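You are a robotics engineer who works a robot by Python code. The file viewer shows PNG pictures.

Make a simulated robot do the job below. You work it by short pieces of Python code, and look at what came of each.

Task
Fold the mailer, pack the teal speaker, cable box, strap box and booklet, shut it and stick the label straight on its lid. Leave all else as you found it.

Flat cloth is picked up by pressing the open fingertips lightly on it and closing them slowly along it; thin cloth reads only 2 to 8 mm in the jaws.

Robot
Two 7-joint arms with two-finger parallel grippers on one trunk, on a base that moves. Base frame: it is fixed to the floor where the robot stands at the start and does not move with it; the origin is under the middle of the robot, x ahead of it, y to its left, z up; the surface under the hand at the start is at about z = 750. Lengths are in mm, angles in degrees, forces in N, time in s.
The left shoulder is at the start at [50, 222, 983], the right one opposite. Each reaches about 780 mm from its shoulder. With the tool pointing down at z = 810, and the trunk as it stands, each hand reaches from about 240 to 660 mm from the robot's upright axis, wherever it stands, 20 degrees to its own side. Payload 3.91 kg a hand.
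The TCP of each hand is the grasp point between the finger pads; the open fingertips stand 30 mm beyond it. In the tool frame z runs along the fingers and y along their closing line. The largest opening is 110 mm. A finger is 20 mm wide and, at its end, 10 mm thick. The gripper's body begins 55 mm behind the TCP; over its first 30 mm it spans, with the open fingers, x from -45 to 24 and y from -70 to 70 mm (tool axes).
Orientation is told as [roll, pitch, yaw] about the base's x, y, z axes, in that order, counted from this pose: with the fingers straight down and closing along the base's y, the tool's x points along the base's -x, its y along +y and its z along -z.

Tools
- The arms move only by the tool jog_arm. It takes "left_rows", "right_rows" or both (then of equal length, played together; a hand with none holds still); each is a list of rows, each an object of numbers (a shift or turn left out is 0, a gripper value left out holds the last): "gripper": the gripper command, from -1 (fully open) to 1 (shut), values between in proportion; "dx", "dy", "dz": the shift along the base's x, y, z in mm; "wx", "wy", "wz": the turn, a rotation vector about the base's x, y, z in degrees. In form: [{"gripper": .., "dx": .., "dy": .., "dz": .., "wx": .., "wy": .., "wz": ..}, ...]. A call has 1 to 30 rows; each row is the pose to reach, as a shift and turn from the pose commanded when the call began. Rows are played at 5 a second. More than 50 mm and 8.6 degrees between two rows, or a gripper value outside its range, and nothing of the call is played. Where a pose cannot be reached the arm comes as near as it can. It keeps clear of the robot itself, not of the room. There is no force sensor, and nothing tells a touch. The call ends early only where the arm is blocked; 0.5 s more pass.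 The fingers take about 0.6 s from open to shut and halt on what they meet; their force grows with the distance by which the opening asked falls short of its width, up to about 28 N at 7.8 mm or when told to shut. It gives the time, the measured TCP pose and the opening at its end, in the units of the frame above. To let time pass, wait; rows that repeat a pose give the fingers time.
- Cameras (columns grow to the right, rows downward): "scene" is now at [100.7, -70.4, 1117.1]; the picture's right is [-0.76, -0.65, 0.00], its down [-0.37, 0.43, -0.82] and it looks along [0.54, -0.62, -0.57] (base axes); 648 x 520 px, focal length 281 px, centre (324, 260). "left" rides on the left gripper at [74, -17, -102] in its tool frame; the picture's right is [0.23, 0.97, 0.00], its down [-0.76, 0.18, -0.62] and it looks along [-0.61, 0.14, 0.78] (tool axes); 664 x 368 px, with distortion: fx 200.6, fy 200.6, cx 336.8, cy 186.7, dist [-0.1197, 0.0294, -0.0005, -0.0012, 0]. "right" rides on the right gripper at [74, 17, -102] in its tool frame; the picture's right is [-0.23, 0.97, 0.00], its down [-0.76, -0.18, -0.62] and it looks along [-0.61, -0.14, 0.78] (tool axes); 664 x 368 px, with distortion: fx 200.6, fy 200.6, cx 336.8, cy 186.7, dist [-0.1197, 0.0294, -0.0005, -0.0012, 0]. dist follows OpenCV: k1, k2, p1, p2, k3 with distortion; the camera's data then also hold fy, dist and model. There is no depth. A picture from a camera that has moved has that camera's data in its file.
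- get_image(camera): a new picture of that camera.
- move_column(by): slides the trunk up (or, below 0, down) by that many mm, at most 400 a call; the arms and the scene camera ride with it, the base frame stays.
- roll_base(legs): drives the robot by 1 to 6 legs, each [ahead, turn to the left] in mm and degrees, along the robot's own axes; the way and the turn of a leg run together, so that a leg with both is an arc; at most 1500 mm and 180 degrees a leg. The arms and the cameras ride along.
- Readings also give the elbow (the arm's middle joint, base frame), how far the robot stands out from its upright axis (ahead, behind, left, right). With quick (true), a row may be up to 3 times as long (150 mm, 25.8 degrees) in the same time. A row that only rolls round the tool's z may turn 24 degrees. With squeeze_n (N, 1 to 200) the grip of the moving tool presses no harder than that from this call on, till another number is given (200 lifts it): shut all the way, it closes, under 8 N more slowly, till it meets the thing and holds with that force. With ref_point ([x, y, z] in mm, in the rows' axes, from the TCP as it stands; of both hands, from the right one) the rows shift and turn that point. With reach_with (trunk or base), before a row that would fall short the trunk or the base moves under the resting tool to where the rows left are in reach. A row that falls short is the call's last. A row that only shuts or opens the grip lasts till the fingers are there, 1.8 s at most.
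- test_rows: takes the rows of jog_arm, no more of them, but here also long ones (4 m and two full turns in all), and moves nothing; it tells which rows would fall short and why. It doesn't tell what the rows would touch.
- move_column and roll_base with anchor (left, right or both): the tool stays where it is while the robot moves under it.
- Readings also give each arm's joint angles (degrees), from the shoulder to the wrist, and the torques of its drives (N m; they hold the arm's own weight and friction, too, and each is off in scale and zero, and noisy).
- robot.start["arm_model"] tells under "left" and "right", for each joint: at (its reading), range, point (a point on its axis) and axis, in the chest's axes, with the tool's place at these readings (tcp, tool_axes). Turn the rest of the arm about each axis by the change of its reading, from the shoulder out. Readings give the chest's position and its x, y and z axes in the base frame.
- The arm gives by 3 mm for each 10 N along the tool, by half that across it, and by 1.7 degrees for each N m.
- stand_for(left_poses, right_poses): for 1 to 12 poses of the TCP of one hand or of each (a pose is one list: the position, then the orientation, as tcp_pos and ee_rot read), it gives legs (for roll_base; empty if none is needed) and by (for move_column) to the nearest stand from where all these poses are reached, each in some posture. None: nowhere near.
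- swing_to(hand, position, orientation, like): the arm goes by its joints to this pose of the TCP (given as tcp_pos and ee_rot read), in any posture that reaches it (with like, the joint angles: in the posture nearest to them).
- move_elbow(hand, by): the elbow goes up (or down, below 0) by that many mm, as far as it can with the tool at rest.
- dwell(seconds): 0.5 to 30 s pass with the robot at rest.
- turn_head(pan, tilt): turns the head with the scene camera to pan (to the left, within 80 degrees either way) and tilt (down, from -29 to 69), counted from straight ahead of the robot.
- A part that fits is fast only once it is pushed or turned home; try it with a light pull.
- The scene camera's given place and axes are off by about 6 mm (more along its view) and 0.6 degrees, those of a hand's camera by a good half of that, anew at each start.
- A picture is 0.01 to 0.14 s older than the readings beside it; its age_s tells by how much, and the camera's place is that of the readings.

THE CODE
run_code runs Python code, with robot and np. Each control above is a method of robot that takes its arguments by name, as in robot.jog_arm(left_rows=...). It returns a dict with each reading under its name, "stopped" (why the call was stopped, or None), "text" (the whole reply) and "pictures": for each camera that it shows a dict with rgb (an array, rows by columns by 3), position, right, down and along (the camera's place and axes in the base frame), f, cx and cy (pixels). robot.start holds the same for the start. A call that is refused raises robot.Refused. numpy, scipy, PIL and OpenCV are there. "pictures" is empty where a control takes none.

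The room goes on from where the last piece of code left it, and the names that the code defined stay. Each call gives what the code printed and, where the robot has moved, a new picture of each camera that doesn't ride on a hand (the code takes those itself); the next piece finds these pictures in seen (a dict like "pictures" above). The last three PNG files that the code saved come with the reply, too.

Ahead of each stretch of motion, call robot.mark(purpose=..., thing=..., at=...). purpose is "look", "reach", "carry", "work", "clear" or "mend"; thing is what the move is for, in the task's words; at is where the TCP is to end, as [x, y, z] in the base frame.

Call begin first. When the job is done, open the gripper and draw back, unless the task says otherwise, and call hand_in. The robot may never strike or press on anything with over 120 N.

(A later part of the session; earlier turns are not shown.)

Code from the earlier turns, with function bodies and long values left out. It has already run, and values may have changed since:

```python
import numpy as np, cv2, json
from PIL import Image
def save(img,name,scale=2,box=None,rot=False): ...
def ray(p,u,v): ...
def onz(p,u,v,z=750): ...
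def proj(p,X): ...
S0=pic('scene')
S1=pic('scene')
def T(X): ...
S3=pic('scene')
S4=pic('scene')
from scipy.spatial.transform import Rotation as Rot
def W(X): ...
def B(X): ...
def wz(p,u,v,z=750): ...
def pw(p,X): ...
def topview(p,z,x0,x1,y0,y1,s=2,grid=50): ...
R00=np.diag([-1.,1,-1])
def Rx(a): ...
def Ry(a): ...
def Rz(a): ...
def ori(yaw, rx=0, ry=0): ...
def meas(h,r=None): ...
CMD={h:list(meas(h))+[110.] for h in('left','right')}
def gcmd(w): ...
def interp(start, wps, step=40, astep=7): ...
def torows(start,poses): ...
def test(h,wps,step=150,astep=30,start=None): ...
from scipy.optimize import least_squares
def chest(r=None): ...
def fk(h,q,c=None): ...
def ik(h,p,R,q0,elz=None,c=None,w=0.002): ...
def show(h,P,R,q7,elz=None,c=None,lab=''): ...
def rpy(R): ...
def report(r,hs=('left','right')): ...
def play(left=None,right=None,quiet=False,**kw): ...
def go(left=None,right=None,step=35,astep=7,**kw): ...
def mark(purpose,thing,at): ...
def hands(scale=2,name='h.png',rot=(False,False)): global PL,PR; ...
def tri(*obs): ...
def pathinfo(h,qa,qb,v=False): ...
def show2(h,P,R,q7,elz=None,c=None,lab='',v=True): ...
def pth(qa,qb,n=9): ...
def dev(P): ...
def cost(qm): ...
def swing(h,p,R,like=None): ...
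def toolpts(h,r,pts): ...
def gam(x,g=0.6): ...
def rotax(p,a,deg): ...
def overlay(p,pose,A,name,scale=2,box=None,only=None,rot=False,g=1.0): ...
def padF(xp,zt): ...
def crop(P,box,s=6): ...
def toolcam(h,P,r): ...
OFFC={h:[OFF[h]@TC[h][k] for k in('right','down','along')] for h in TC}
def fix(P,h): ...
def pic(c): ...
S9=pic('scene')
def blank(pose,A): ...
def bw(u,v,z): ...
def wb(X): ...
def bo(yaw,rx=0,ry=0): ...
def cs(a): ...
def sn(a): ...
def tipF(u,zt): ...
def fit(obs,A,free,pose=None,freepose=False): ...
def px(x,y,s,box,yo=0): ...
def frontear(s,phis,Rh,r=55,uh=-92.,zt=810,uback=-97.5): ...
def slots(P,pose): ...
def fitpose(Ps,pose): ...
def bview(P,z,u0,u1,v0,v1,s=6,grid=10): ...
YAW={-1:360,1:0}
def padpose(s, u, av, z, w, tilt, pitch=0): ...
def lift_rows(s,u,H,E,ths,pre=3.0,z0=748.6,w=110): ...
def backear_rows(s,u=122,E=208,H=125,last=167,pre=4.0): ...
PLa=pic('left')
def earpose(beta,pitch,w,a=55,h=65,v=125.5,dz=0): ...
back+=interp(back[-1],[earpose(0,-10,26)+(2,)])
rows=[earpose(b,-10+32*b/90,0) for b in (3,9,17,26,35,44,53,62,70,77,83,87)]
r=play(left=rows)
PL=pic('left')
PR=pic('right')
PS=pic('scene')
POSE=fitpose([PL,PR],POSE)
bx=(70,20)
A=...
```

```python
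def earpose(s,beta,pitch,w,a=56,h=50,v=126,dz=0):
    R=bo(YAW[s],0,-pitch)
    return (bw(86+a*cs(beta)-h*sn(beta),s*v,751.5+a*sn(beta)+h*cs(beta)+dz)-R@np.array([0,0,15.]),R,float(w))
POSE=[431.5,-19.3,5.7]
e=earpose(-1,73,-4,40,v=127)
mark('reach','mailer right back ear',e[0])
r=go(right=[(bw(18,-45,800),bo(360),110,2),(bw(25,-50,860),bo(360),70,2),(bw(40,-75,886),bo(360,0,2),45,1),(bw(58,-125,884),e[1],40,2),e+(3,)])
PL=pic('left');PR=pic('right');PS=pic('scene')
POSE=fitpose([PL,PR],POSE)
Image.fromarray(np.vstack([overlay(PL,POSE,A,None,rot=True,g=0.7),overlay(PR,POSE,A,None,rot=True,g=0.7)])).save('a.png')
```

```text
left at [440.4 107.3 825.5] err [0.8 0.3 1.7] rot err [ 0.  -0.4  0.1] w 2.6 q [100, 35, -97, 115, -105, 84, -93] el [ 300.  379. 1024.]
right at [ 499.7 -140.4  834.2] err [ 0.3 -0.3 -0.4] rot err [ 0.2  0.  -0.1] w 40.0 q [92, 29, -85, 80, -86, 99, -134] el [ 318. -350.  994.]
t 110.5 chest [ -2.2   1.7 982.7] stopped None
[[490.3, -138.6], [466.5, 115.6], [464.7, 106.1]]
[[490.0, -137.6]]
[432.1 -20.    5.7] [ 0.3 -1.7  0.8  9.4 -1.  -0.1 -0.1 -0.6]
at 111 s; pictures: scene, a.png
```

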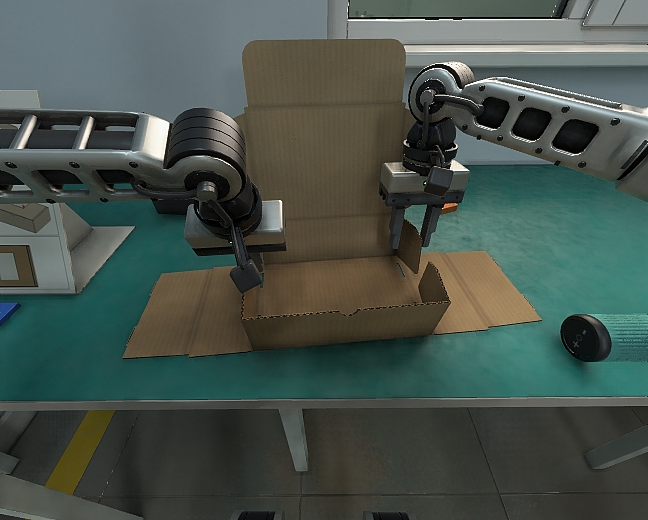

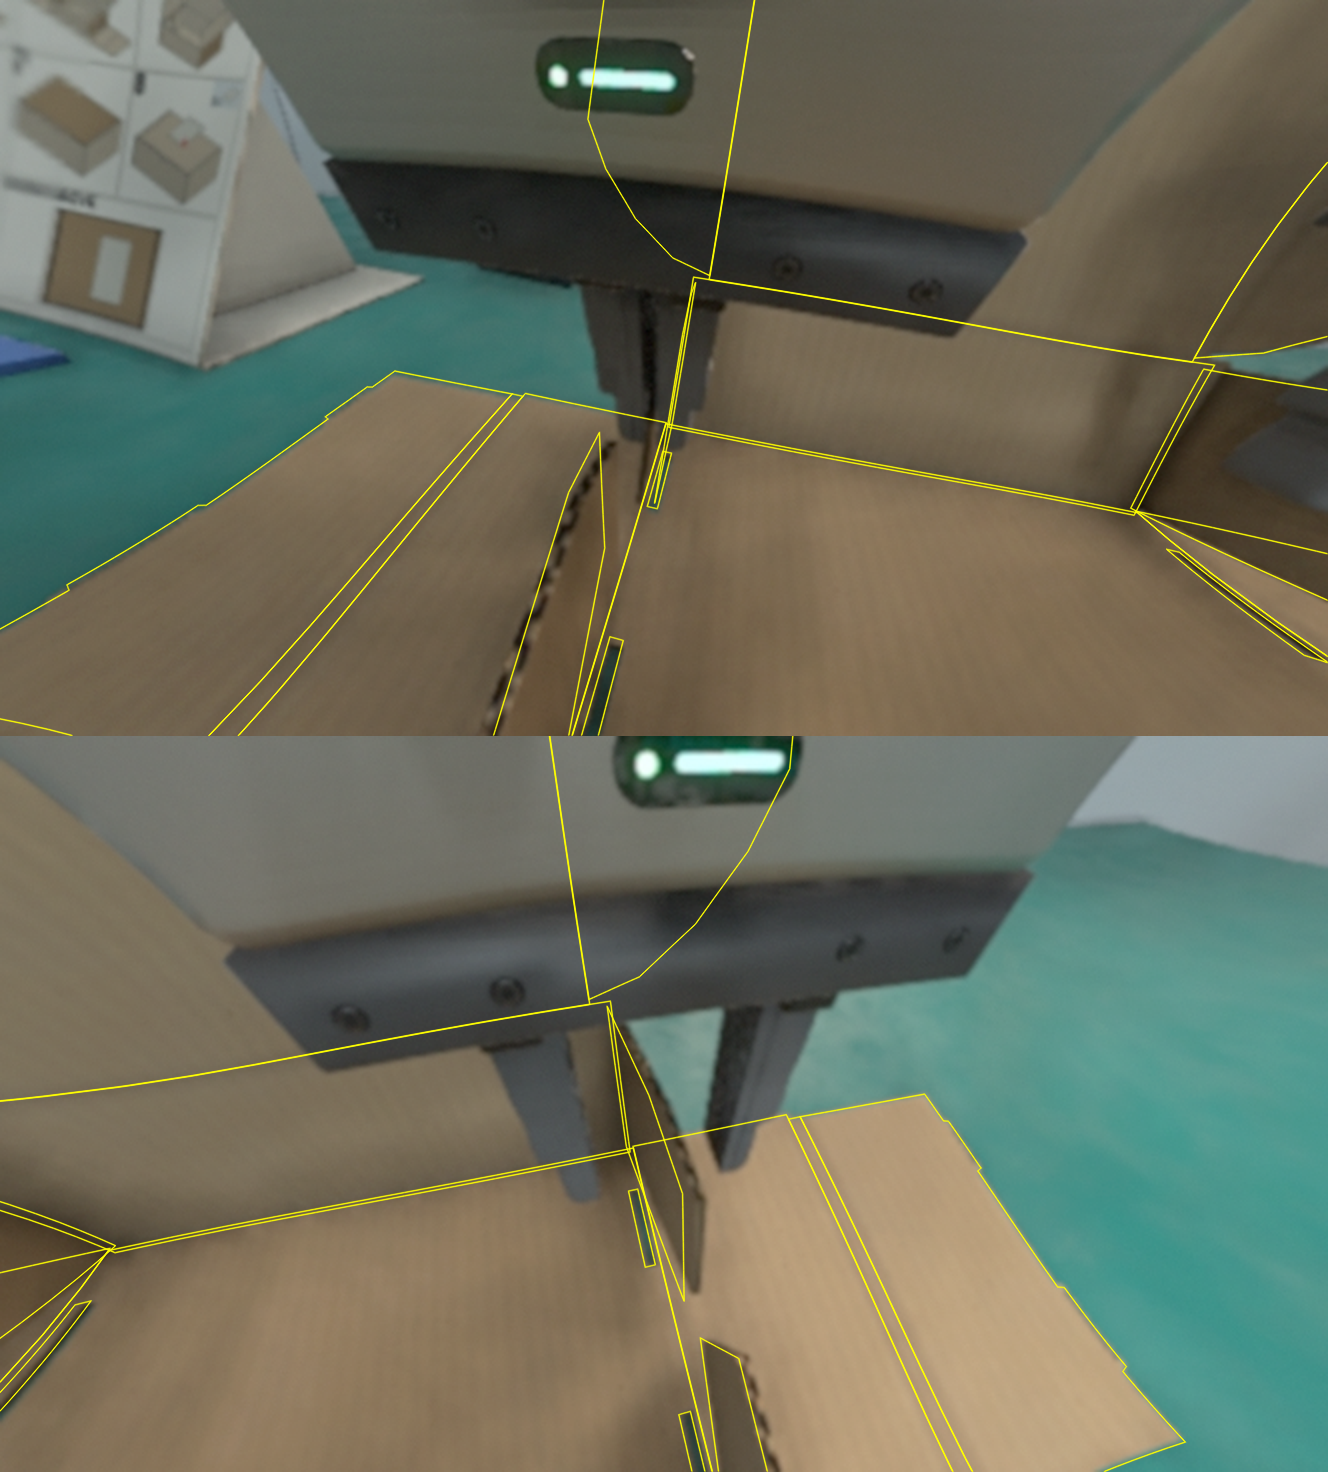

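```python
mark('work','mailer back wall',earpose(-1,89,13,0)[0])
e0=CMD['right']
r=play(right=[(e0[0]+Rz(POSE[2])@np.array([0,-1,0]),e0[1],0.)],squeeze_n=200)
pl,Rl_,_=CMD['left']
r=play(left=[(pl,Rl_,22.)],squeeze_n=200,quiet=True)
Lr=interp(CMD['left'],[(pl+np.array([-14,0,50]),Rl_,22,2),(bw(12,150,895),bo(0,0,-15),40,1),(bw(12,250,870),bo(0,-2),110,4),padpose(1,12,308,775,110,2)+(3,)])
Rr_=[CMD['right']]*2+[earpose(-1,b+1.5,b-71.5-4,0,v=126.5,dz=dz) for b,dz in((74,0),(78,0),(82,-0.5),(86,-1.5),(88.5,-3))]
r=play(left=Lr,right=Rr_)
print(r['right_joint torques'])
PL=pic('left');PR=pic('right');PS=pic('scene')
POSE=fitpose([PL,PR,PS],POSE)
A.update(B=88,EBr=90,EBl=84,L=0,T=0)
Image.fromarray(np.vstack([overlay(PL,POSE,A,None,rot=True,g=0.7),overlay(PR,POSE,A,None,rot=True,g=0.7)])).save('a.png')
overlay(PS,POSE,A,'b.png',2.5,(70,0,590,400))
```

```text
left at [439.5 106.3 824.9] err [-0.2 -0.8  1.1] rot err [-0.2 -0.3 -0.2] w 2.6 q [99, 35, -97, 116, -105, 84, -93] el [ 300.  379. 1024.]
right at [ 499.8 -140.3  834.4] err [ 0.3  0.9 -0.2] rot err [0.3 0.1 0.2] w 2.4 q [92, 29, -85, 80, -86, 99, -135] el [ 318. -350.  994.]
t 111.1 chest [ -2.2   1.8 982.7] stopped None
left at [419.7 234.2 806.4] err [ 1.   0.2 -0.5] rot err [-0.1 -0.  -0.1] w 109.9 q [95, 56, -94, 110, -86, 88, -121] el [231. 460. 995.]
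right at [ 476.8 -143.8  822.1] err [-0.4 -1.2  3. ] rot err [ 0.1  0.2 -0.3] w 2.3 q [90, 40, -86, 103, -100, 87, -122] el [ 291. -394.  987.]
t 114.7 chest [ -2.2   1.8 983. ] stopped None
[11.4, -0.55, 5.04, 0.97, 0.02, -0.05, -0.01]
[]
[]
[[439.5, 133.9]]
[429.6   3.7  16.3] [-0. -0.]
at 115 s; pictures: scene, a.png, b.png
```

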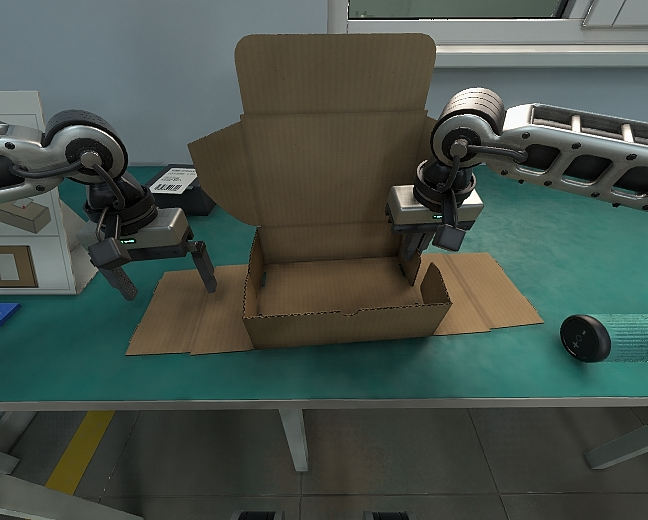

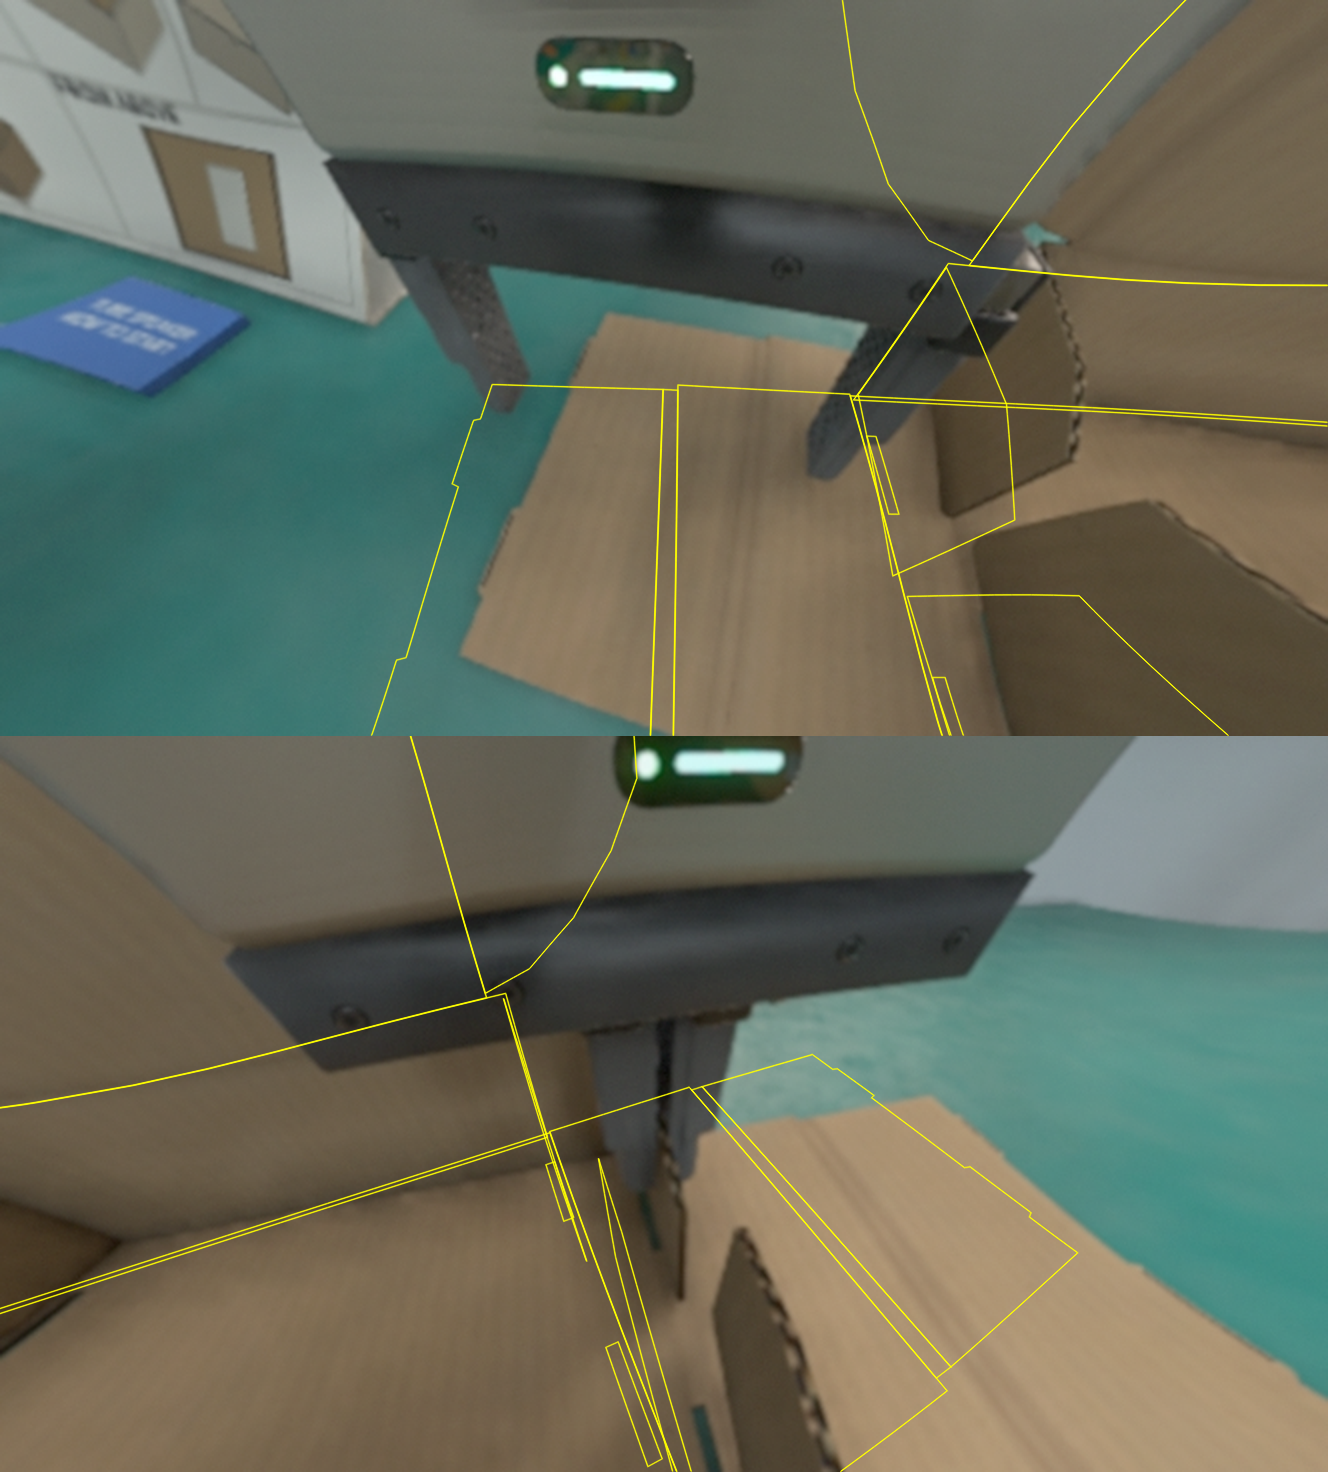

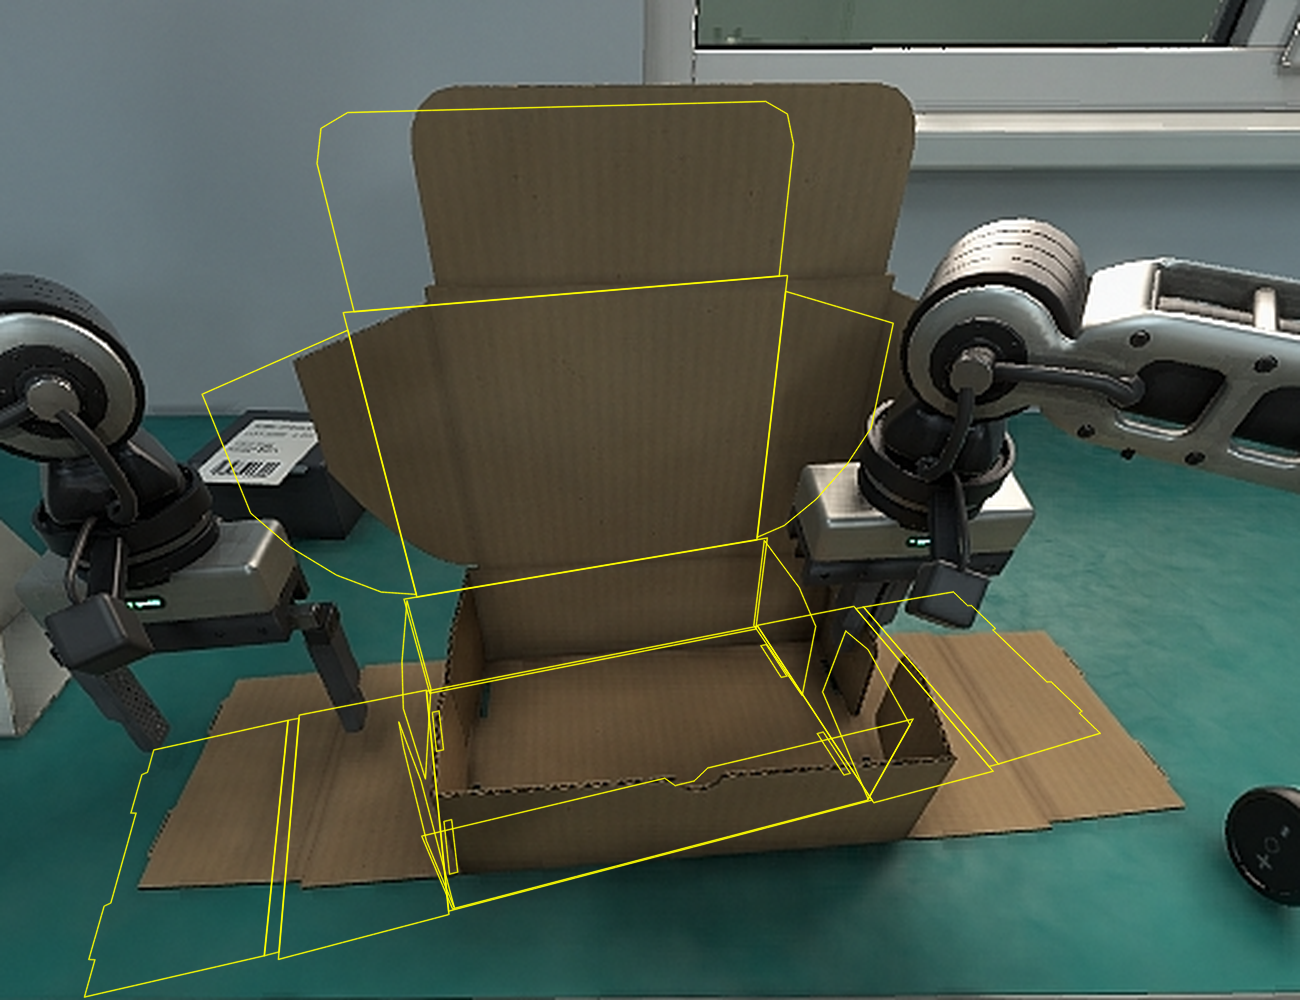

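```python
def rp(x,y,yo=0): return px(1328-x,736-(y-yo),2,(0,0))
POSE=[432,-20,5.7]
obs=[(PL,'Il',2,rp(608,314)),(PL,'Il',11,rp(462,655)),(PR,'Ir',2,rp(932,1097,736)),(PL,'EBl',1,rp(943,518)),(PL,'EBl',2,rp(1075,462)),(PL,'EFl',1,rp(970,548)),(PL,'EFl',2,rp(1152,502)),(PR,'EBr',1,rp(683,1300,736)),(PR,'EFr',2,rp(738,1229,736)),(PR,'EFr',1,rp(713,1308,736)),(PR,'floor',2,rp(120,1241,736))]
def fit(obs,A,free,pose=None,freepose=False):
    pose=list(pose or POSE)
    def f(x):
        AA=dict(A); AA.update(zip(free,x)); pp=list(x[len(free):]) if freepose else pose
        m=blank(pp,AA); return np.concatenate([pw(P,m[n][i])[0]-np.array(uv) for P,n,i,uv in obs])
    s=least_squares(f,[A.get(k,0.) for k in free]+(pose[:3] if freepose else []),loss='soft_l1',f_scale=2)
    print({k:round(float(v),1) for k,v in zip(free,s.x)},s.x[len(free):].round(1),'res',s.fun.round(1)); 
    AA=dict(A); AA.update(zip(free,s.x))
    return (AA,list(s.x[len(free):])) if freepose else AA
A,POSE=fit(obs,A,['B','F','EBl','EBr','EFl','EFr'],freepose=True)
Image.fromarray(np.vstack([overlay(PL,POSE,A,None,rot=True,g=0.7),overlay(PR,POSE,A,None,rot=True,g=0.7)])).save('a.png')
overlay(PS,POSE,A,'b.png',2.5,(70,0,590,400))
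Image.fromarray(bview(PL,752.6,-90,100,200,340,5)).save('c.png')
```

```text
{'B': 89.5, 'F': 82.8, 'EBl': 83.6, 'EBr': 89.4, 'EFl': 85.2, 'EFr': 84.3} [431.8 -24.1   5.2] res [ 1.2 -0.2  1.6  0.3 -1.3  1.6 -1.3 -3.4  0.9  1.  -1.   5.   0.6 -1.8
 -0.4 -2.9 -0.1  2.5  0.5 -0.2 -1.9 -1.6]
at 115 s; pictures: a.png, b.png, c.png
```

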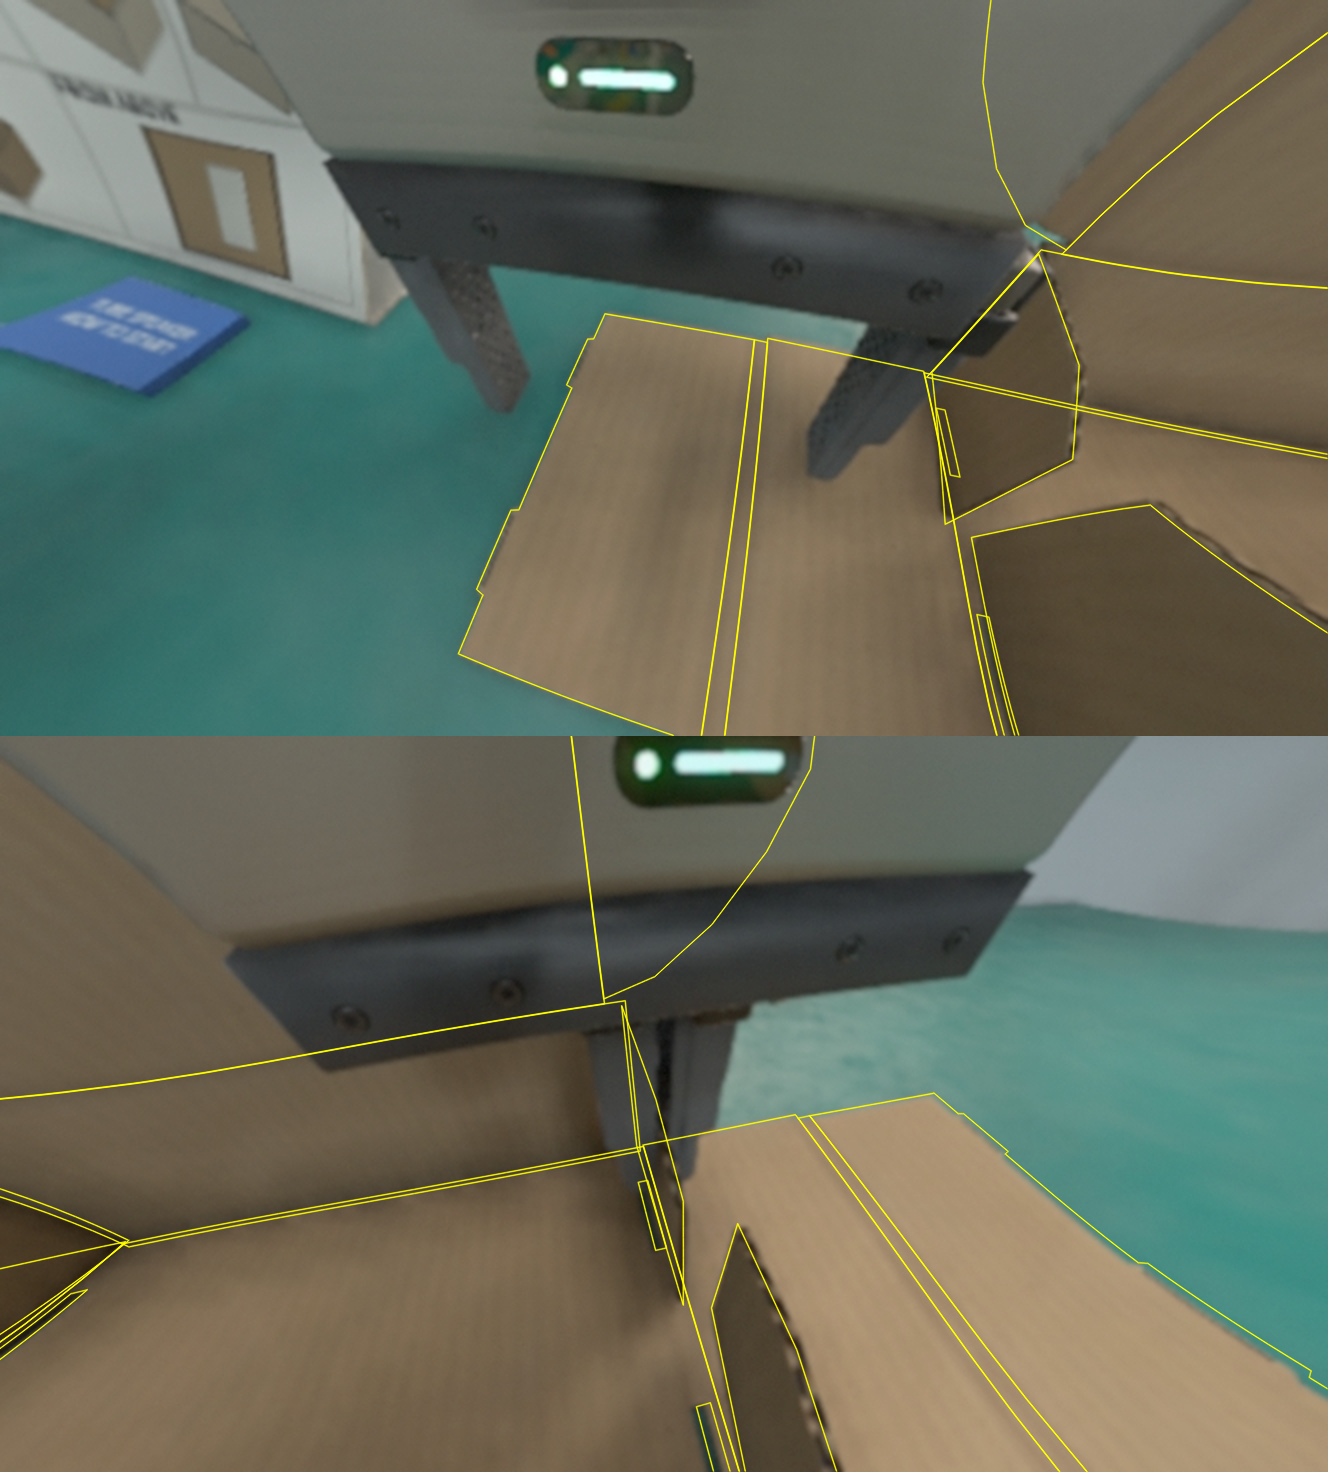

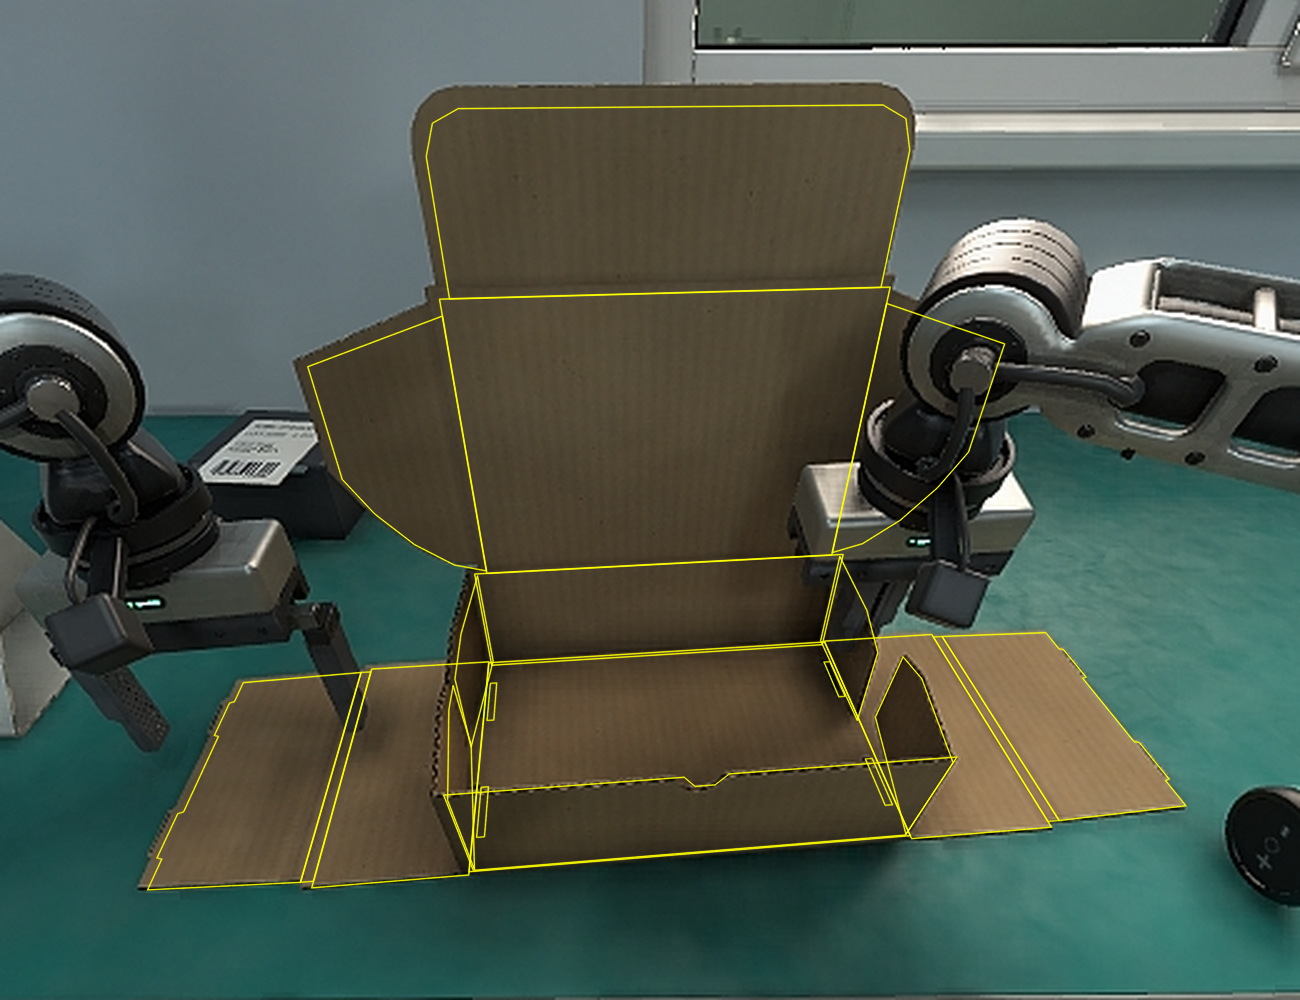

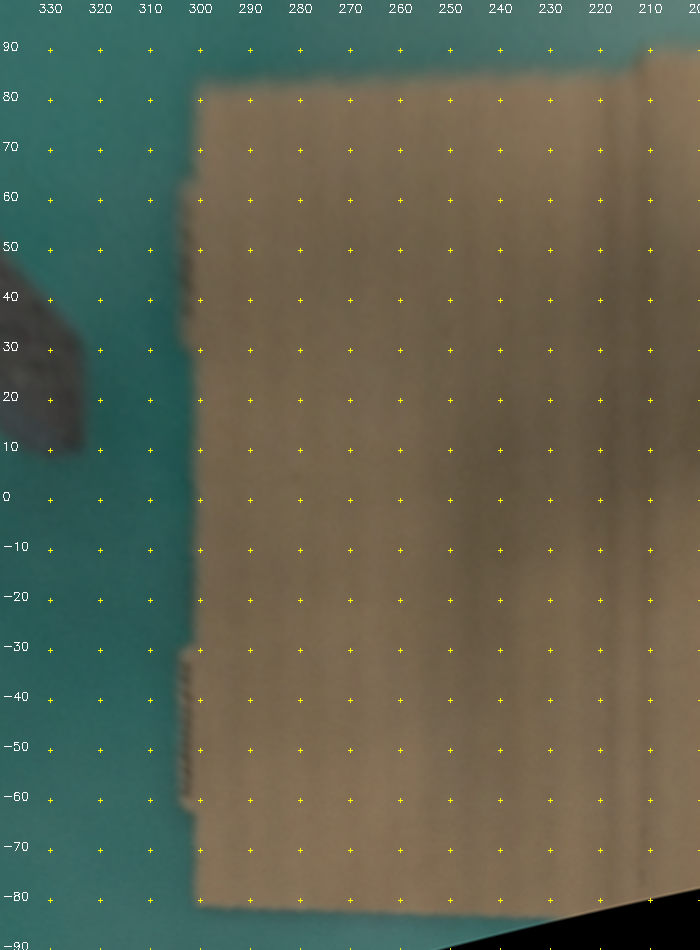

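```python
m=blank(POSE,A); bx=(70,0)
Rl4=Rot.from_euler('xyz',[0.2,-0.1,0.1],degrees=True).as_matrix()@R00; pl4=np.array([400.1,-8.1,995.6])
cal=[(S4,pl4+Rl4@np.array([9.5,56.3,30]),px(288,810,7,(235,70))),(S4,pl4+Rl4@np.array([9.5,-56.3,30]),px(1062,814,7,(235,70))),
 (PS,m['Il'][11],px(139,885,2.5,bx)),(PS,m['Il'][2],px(236,681,2.5,bx)),(PS,m['Ir'][11],px(1184,804,2.5,bx)),(PS,m['Ir'][2],px(1046,631,2.5,bx)),
 (PS,m['F'][2],px(436,795,2.5,bx)),(PS,m['F'][7],px(953,758,2.5,bx)),(PS,m['EFr'][2],px(903,656,2.5,bx)),(PS,m['slotl1'].mean(0),px(485,700,2.5,bx))]
def adj(P,x):
    Q=dict(P); M=np.array([P['right'],P['down'],P['along']]).T
    Q['position']=P['position']+M@x[:3]; M2=M@Rot.from_rotvec(np.radians(x[3:6])).as_matrix()
    Q['right'],Q['down'],Q['along']=M2.T; return Q
f=lambda x:np.concatenate([pw(adj(P,x),X)[0]-np.array(uv) for P,X,uv in cal]+[x[:3]/6,x[3:]/0.6])
s=least_squares(f,np.zeros(6)); print(s.x.round(2),s.fun.round(1),f(np.zeros(6)).round(1))
SC=s.x
def fix(P,h):
    if P.get('fixed'): return P
    if h=='scene': P.update(adj(P,SC))
    else: P['position']=P['position']+sum(c*P[k] for c,k in zip(OFFC[h],('right','down','along')))
    P['fixed']=True; return P
for P in (S0,S1,S3,S4,S9,PS): fix(P,'scene')
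overlay(PS,POSE,A,'b.png',2.5,(70,0,590,400))
overlay(S4,[503.5,-18.5,0.1],{},'a.png',3.5,(140,150,540,360))
```

```text
[ 1.97  1.39  3.57 -0.01  0.04 -0.17] [ 0.1  0.9 -0.3  0.8 -0.6  1.   0.2 -0.8  0.6  0.6 -0.5  0.1 -0.1 -1.
  0.7 -1.  -0.8 -0.6  0.8 -0.6  0.3  0.2  0.6 -0.   0.1 -0.3] [ 2.6  3.4  0.9  3.   3.2  1.8  2.7  0.5  0.6  0.5 -0.3  0.5  2.9 -0.2
  1.4 -0.6 -0.2  0.1  2.6  0.3  0.   0.   0.   0.   0.   0. ]
at 115 s; pictures: b.png, a.png
```

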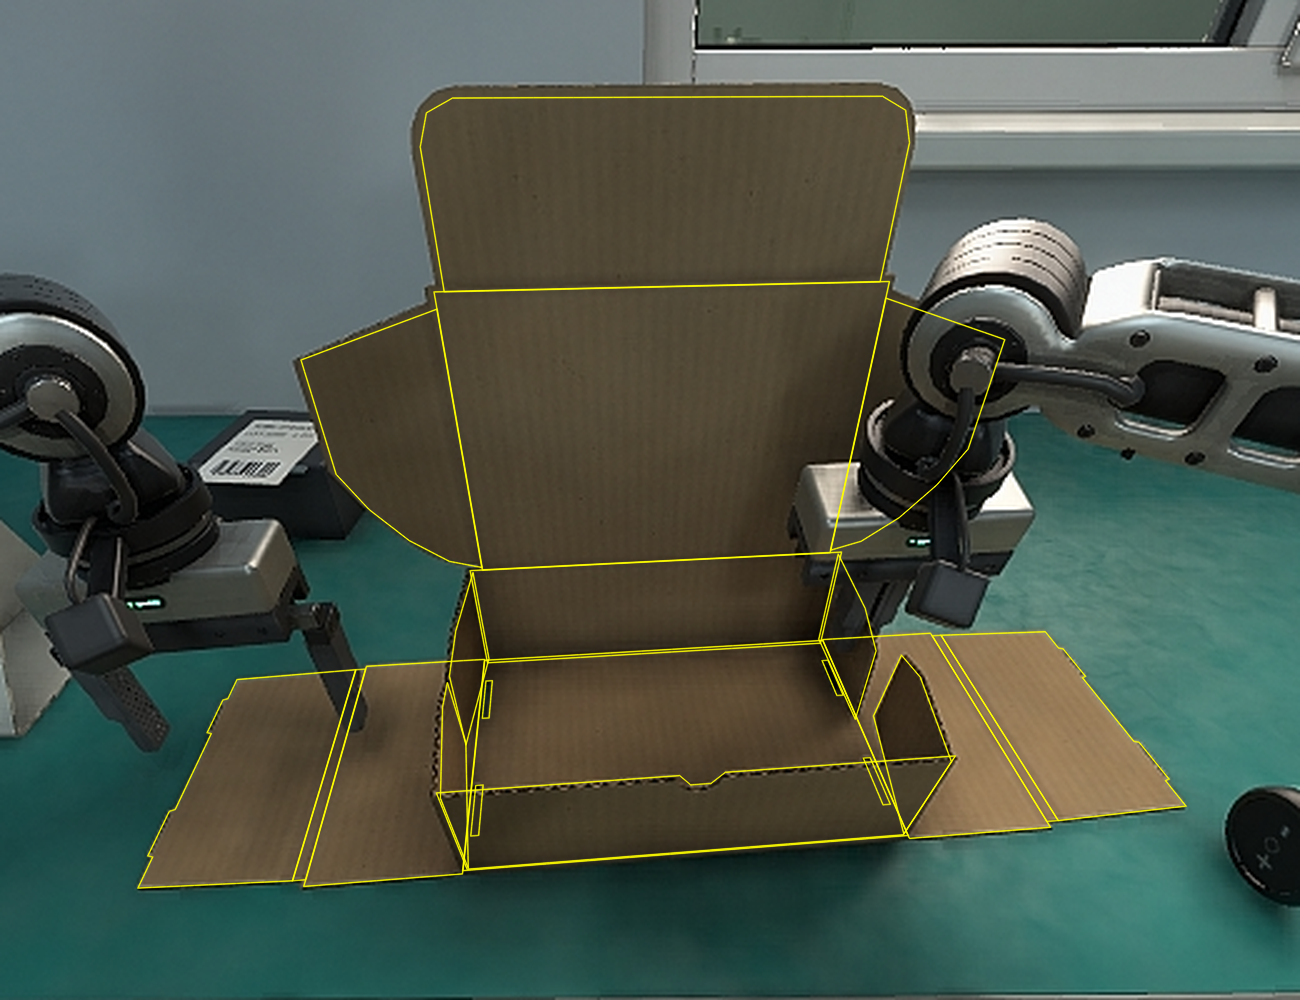

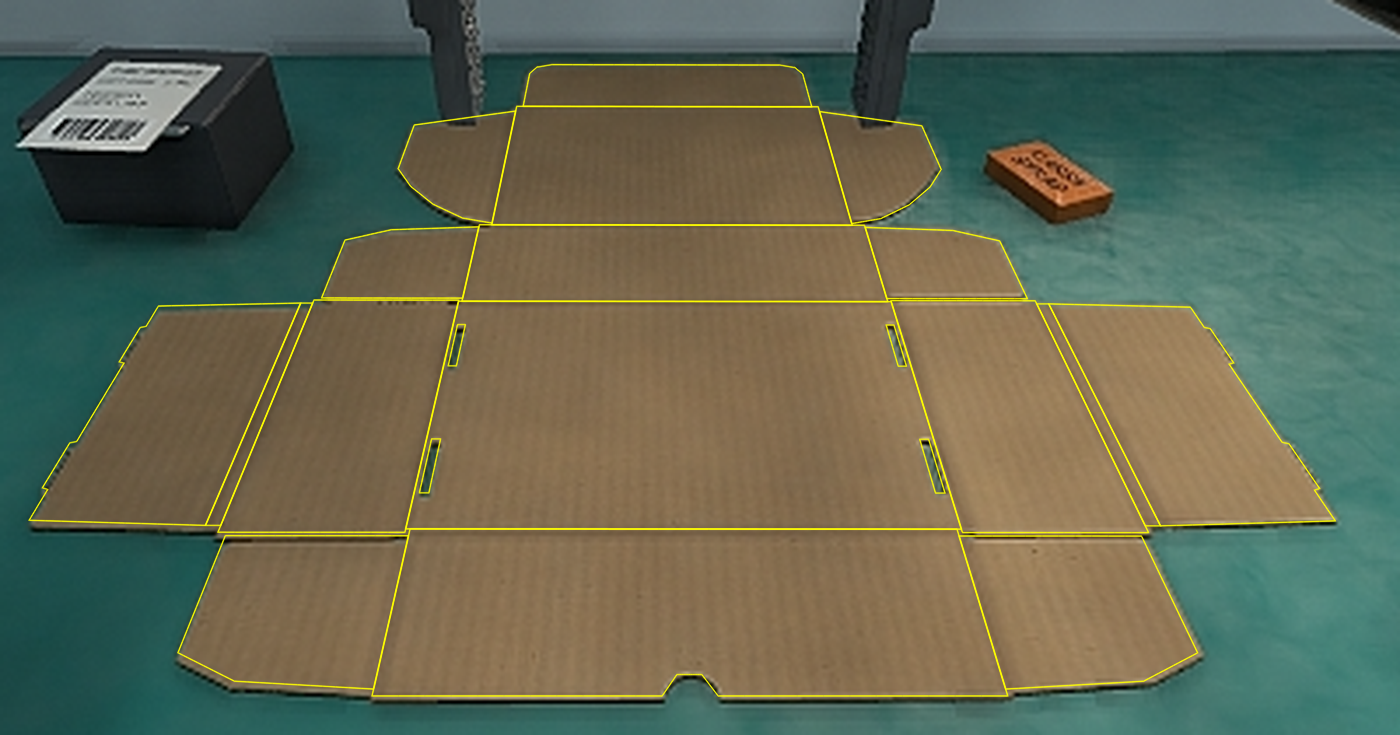

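```python
mark('reach','mailer left side wall',padpose(1,12,298.5,749,110,2)[0])
r=play(left=[padpose(1,12,307.5,760,110,2),padpose(1,12,307,751,110,2),padpose(1,12,306,748.8,110,2),padpose(1,12,302,748.8,110,2),padpose(1,12,298.5,748.8,110,2),padpose(1,12,298.5,748.8,110,2)])
print(r['left_joint torques'], wb(meas('left')[0]))
PL=pic('left')
Image.fromarray(bview(PL,752.6,-90,100,200,340,5)).save('c.png')
```

```text
left at [420.9 223.  781.2] err [-0.7  2.5  0.5] rot err [0.6 0.1 0.2] w 109.9 q [92, 54, -95, 109, -89, 86, -120] el [243. 451. 989.]
right at [ 476.4 -144.   822.1] err [-0.8 -1.4  3. ] rot err [-0.   0.2 -0.3] w 2.3 q [90, 40, -86, 103, -100, 88, -122] el [ 291. -394.  987.]
t 116.0 chest [ -2.6   2.1 983. ] stopped None
[8.97, -5.19, 6.31, 0.09, 0.68, -2.08, 0.05] [ 11.49057722 247.16392597 781.2       ]
at 116 s; pictures: scene, c.png
```

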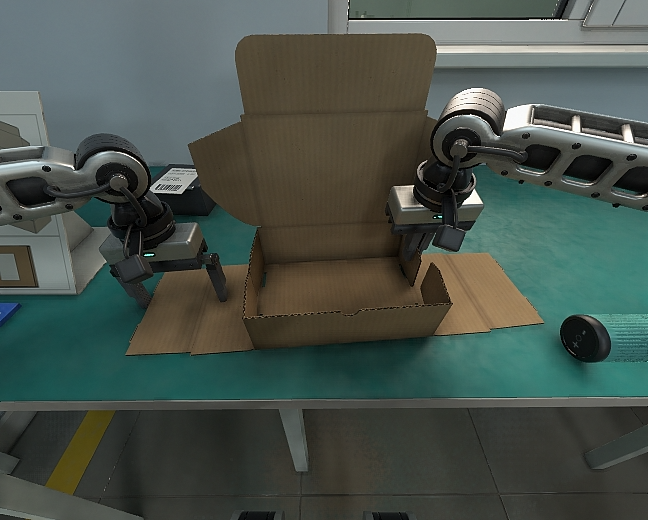

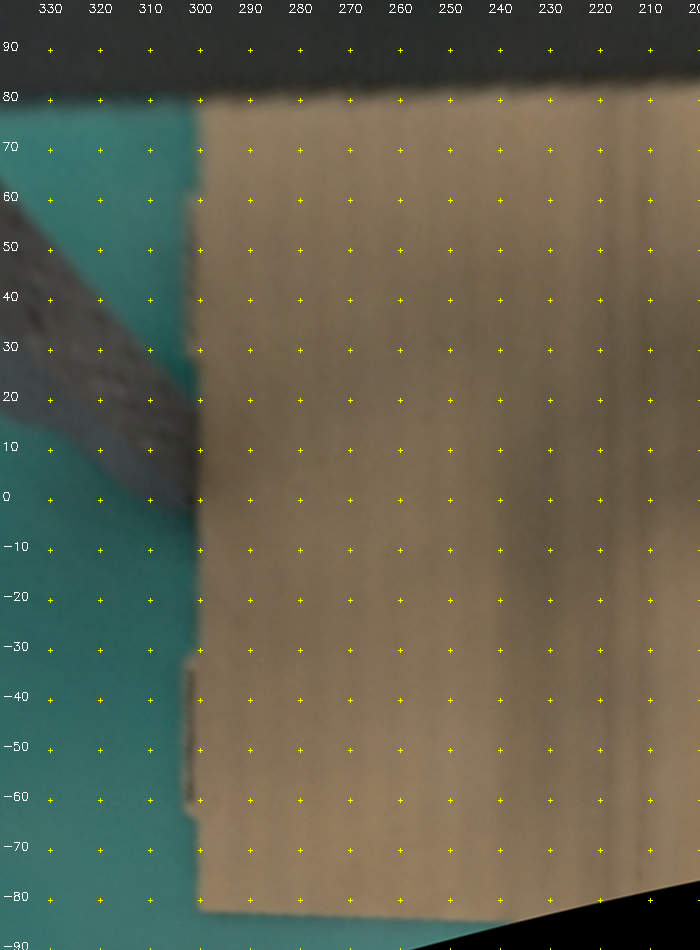

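```python
def chain(th,be,r,off=1.5):
    d=lambda a:np.array([cs(a),sn(a)])
    P1=np.array([127,751.5])+85*d(th); P2=P1+7*d(th+be/2); al=th+be
    return P2+r*d(al)+off*np.array([sn(al),-cs(al)]),P1,P2
def rotabout(pose,P,axis,deg):
    Rm=Rot.from_rotvec(np.array(axis)*np.radians(deg)).as_matrix()
    return (P+Rm@(pose[0]-P),Rm@pose[1],pose[2])
def stage1(s,u,E,pre):
    rows=lift_rows(s,u,E-85.5,E,(9,18,27,36,44,51),pre=pre,z0=748.8)[3:]
    for th,be,r_,w in [(6,55,74,100),(15,58,69,88),(26,62,67,76),(37,67,66,64),(48,73,66,54),(58,78,66,48),(65,81,66,46)]:
        av,z=chain(th,be,r_)[0]; rows.append(padpose(s,u,av,z,w,2+(110-w)/8))
    return rows
rows=stage1(1,12,301,2.3)
vax=Rz(POSE[2])@np.array([0,1.,0]); hp=bw(86,0,751.5)
Rr_=[CMD['right']]*4+[rotabout(CMD['right'],hp,vax,a) for a in (1.5,3,4)]
mark('work','mailer left side wall',rows[-1][0])
r=play(left=rows,right=Rr_)
print(r['left_joint torques'])
PL=pic('left');PR=pic('right');PS=pic('scene')
A.update(B=87,Sl=65,Rl=40,Il=40)
Image.fromarray(np.vstack([overlay(PL,POSE,A,None,rot=True,g=0.7),overlay(PR,POSE,A,None,rot=True,g=0.7)])).save('a.png')
overlay(PS,POSE,A,'b.png',2.5,(70,0,590,400))
```

```text
left at [434.4  66.1 907. ] err [-1.2 -0.2  0. ] rot err [-0.  -0.  -0.3] w 46.0 q [102, 30, -85, 97, -75, 90, -106] el [ 309.  355. 1045.]
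right at [ 481.6 -143.1  825. ] err [-0.4 -0.9  2.5] rot err [-0.1 -0.3 -0.4] w 2.3 q [91, 38, -86, 99, -96, 89, -124] el [ 294. -387.  987.]
t 119.3 chest [ -2.3   1.6 984.1] stopped None
[13.21, -1.4, 6.28, -1.42, 0.11, -0.13, -0.01]
at 119 s; pictures: scene, a.png, b.png
```

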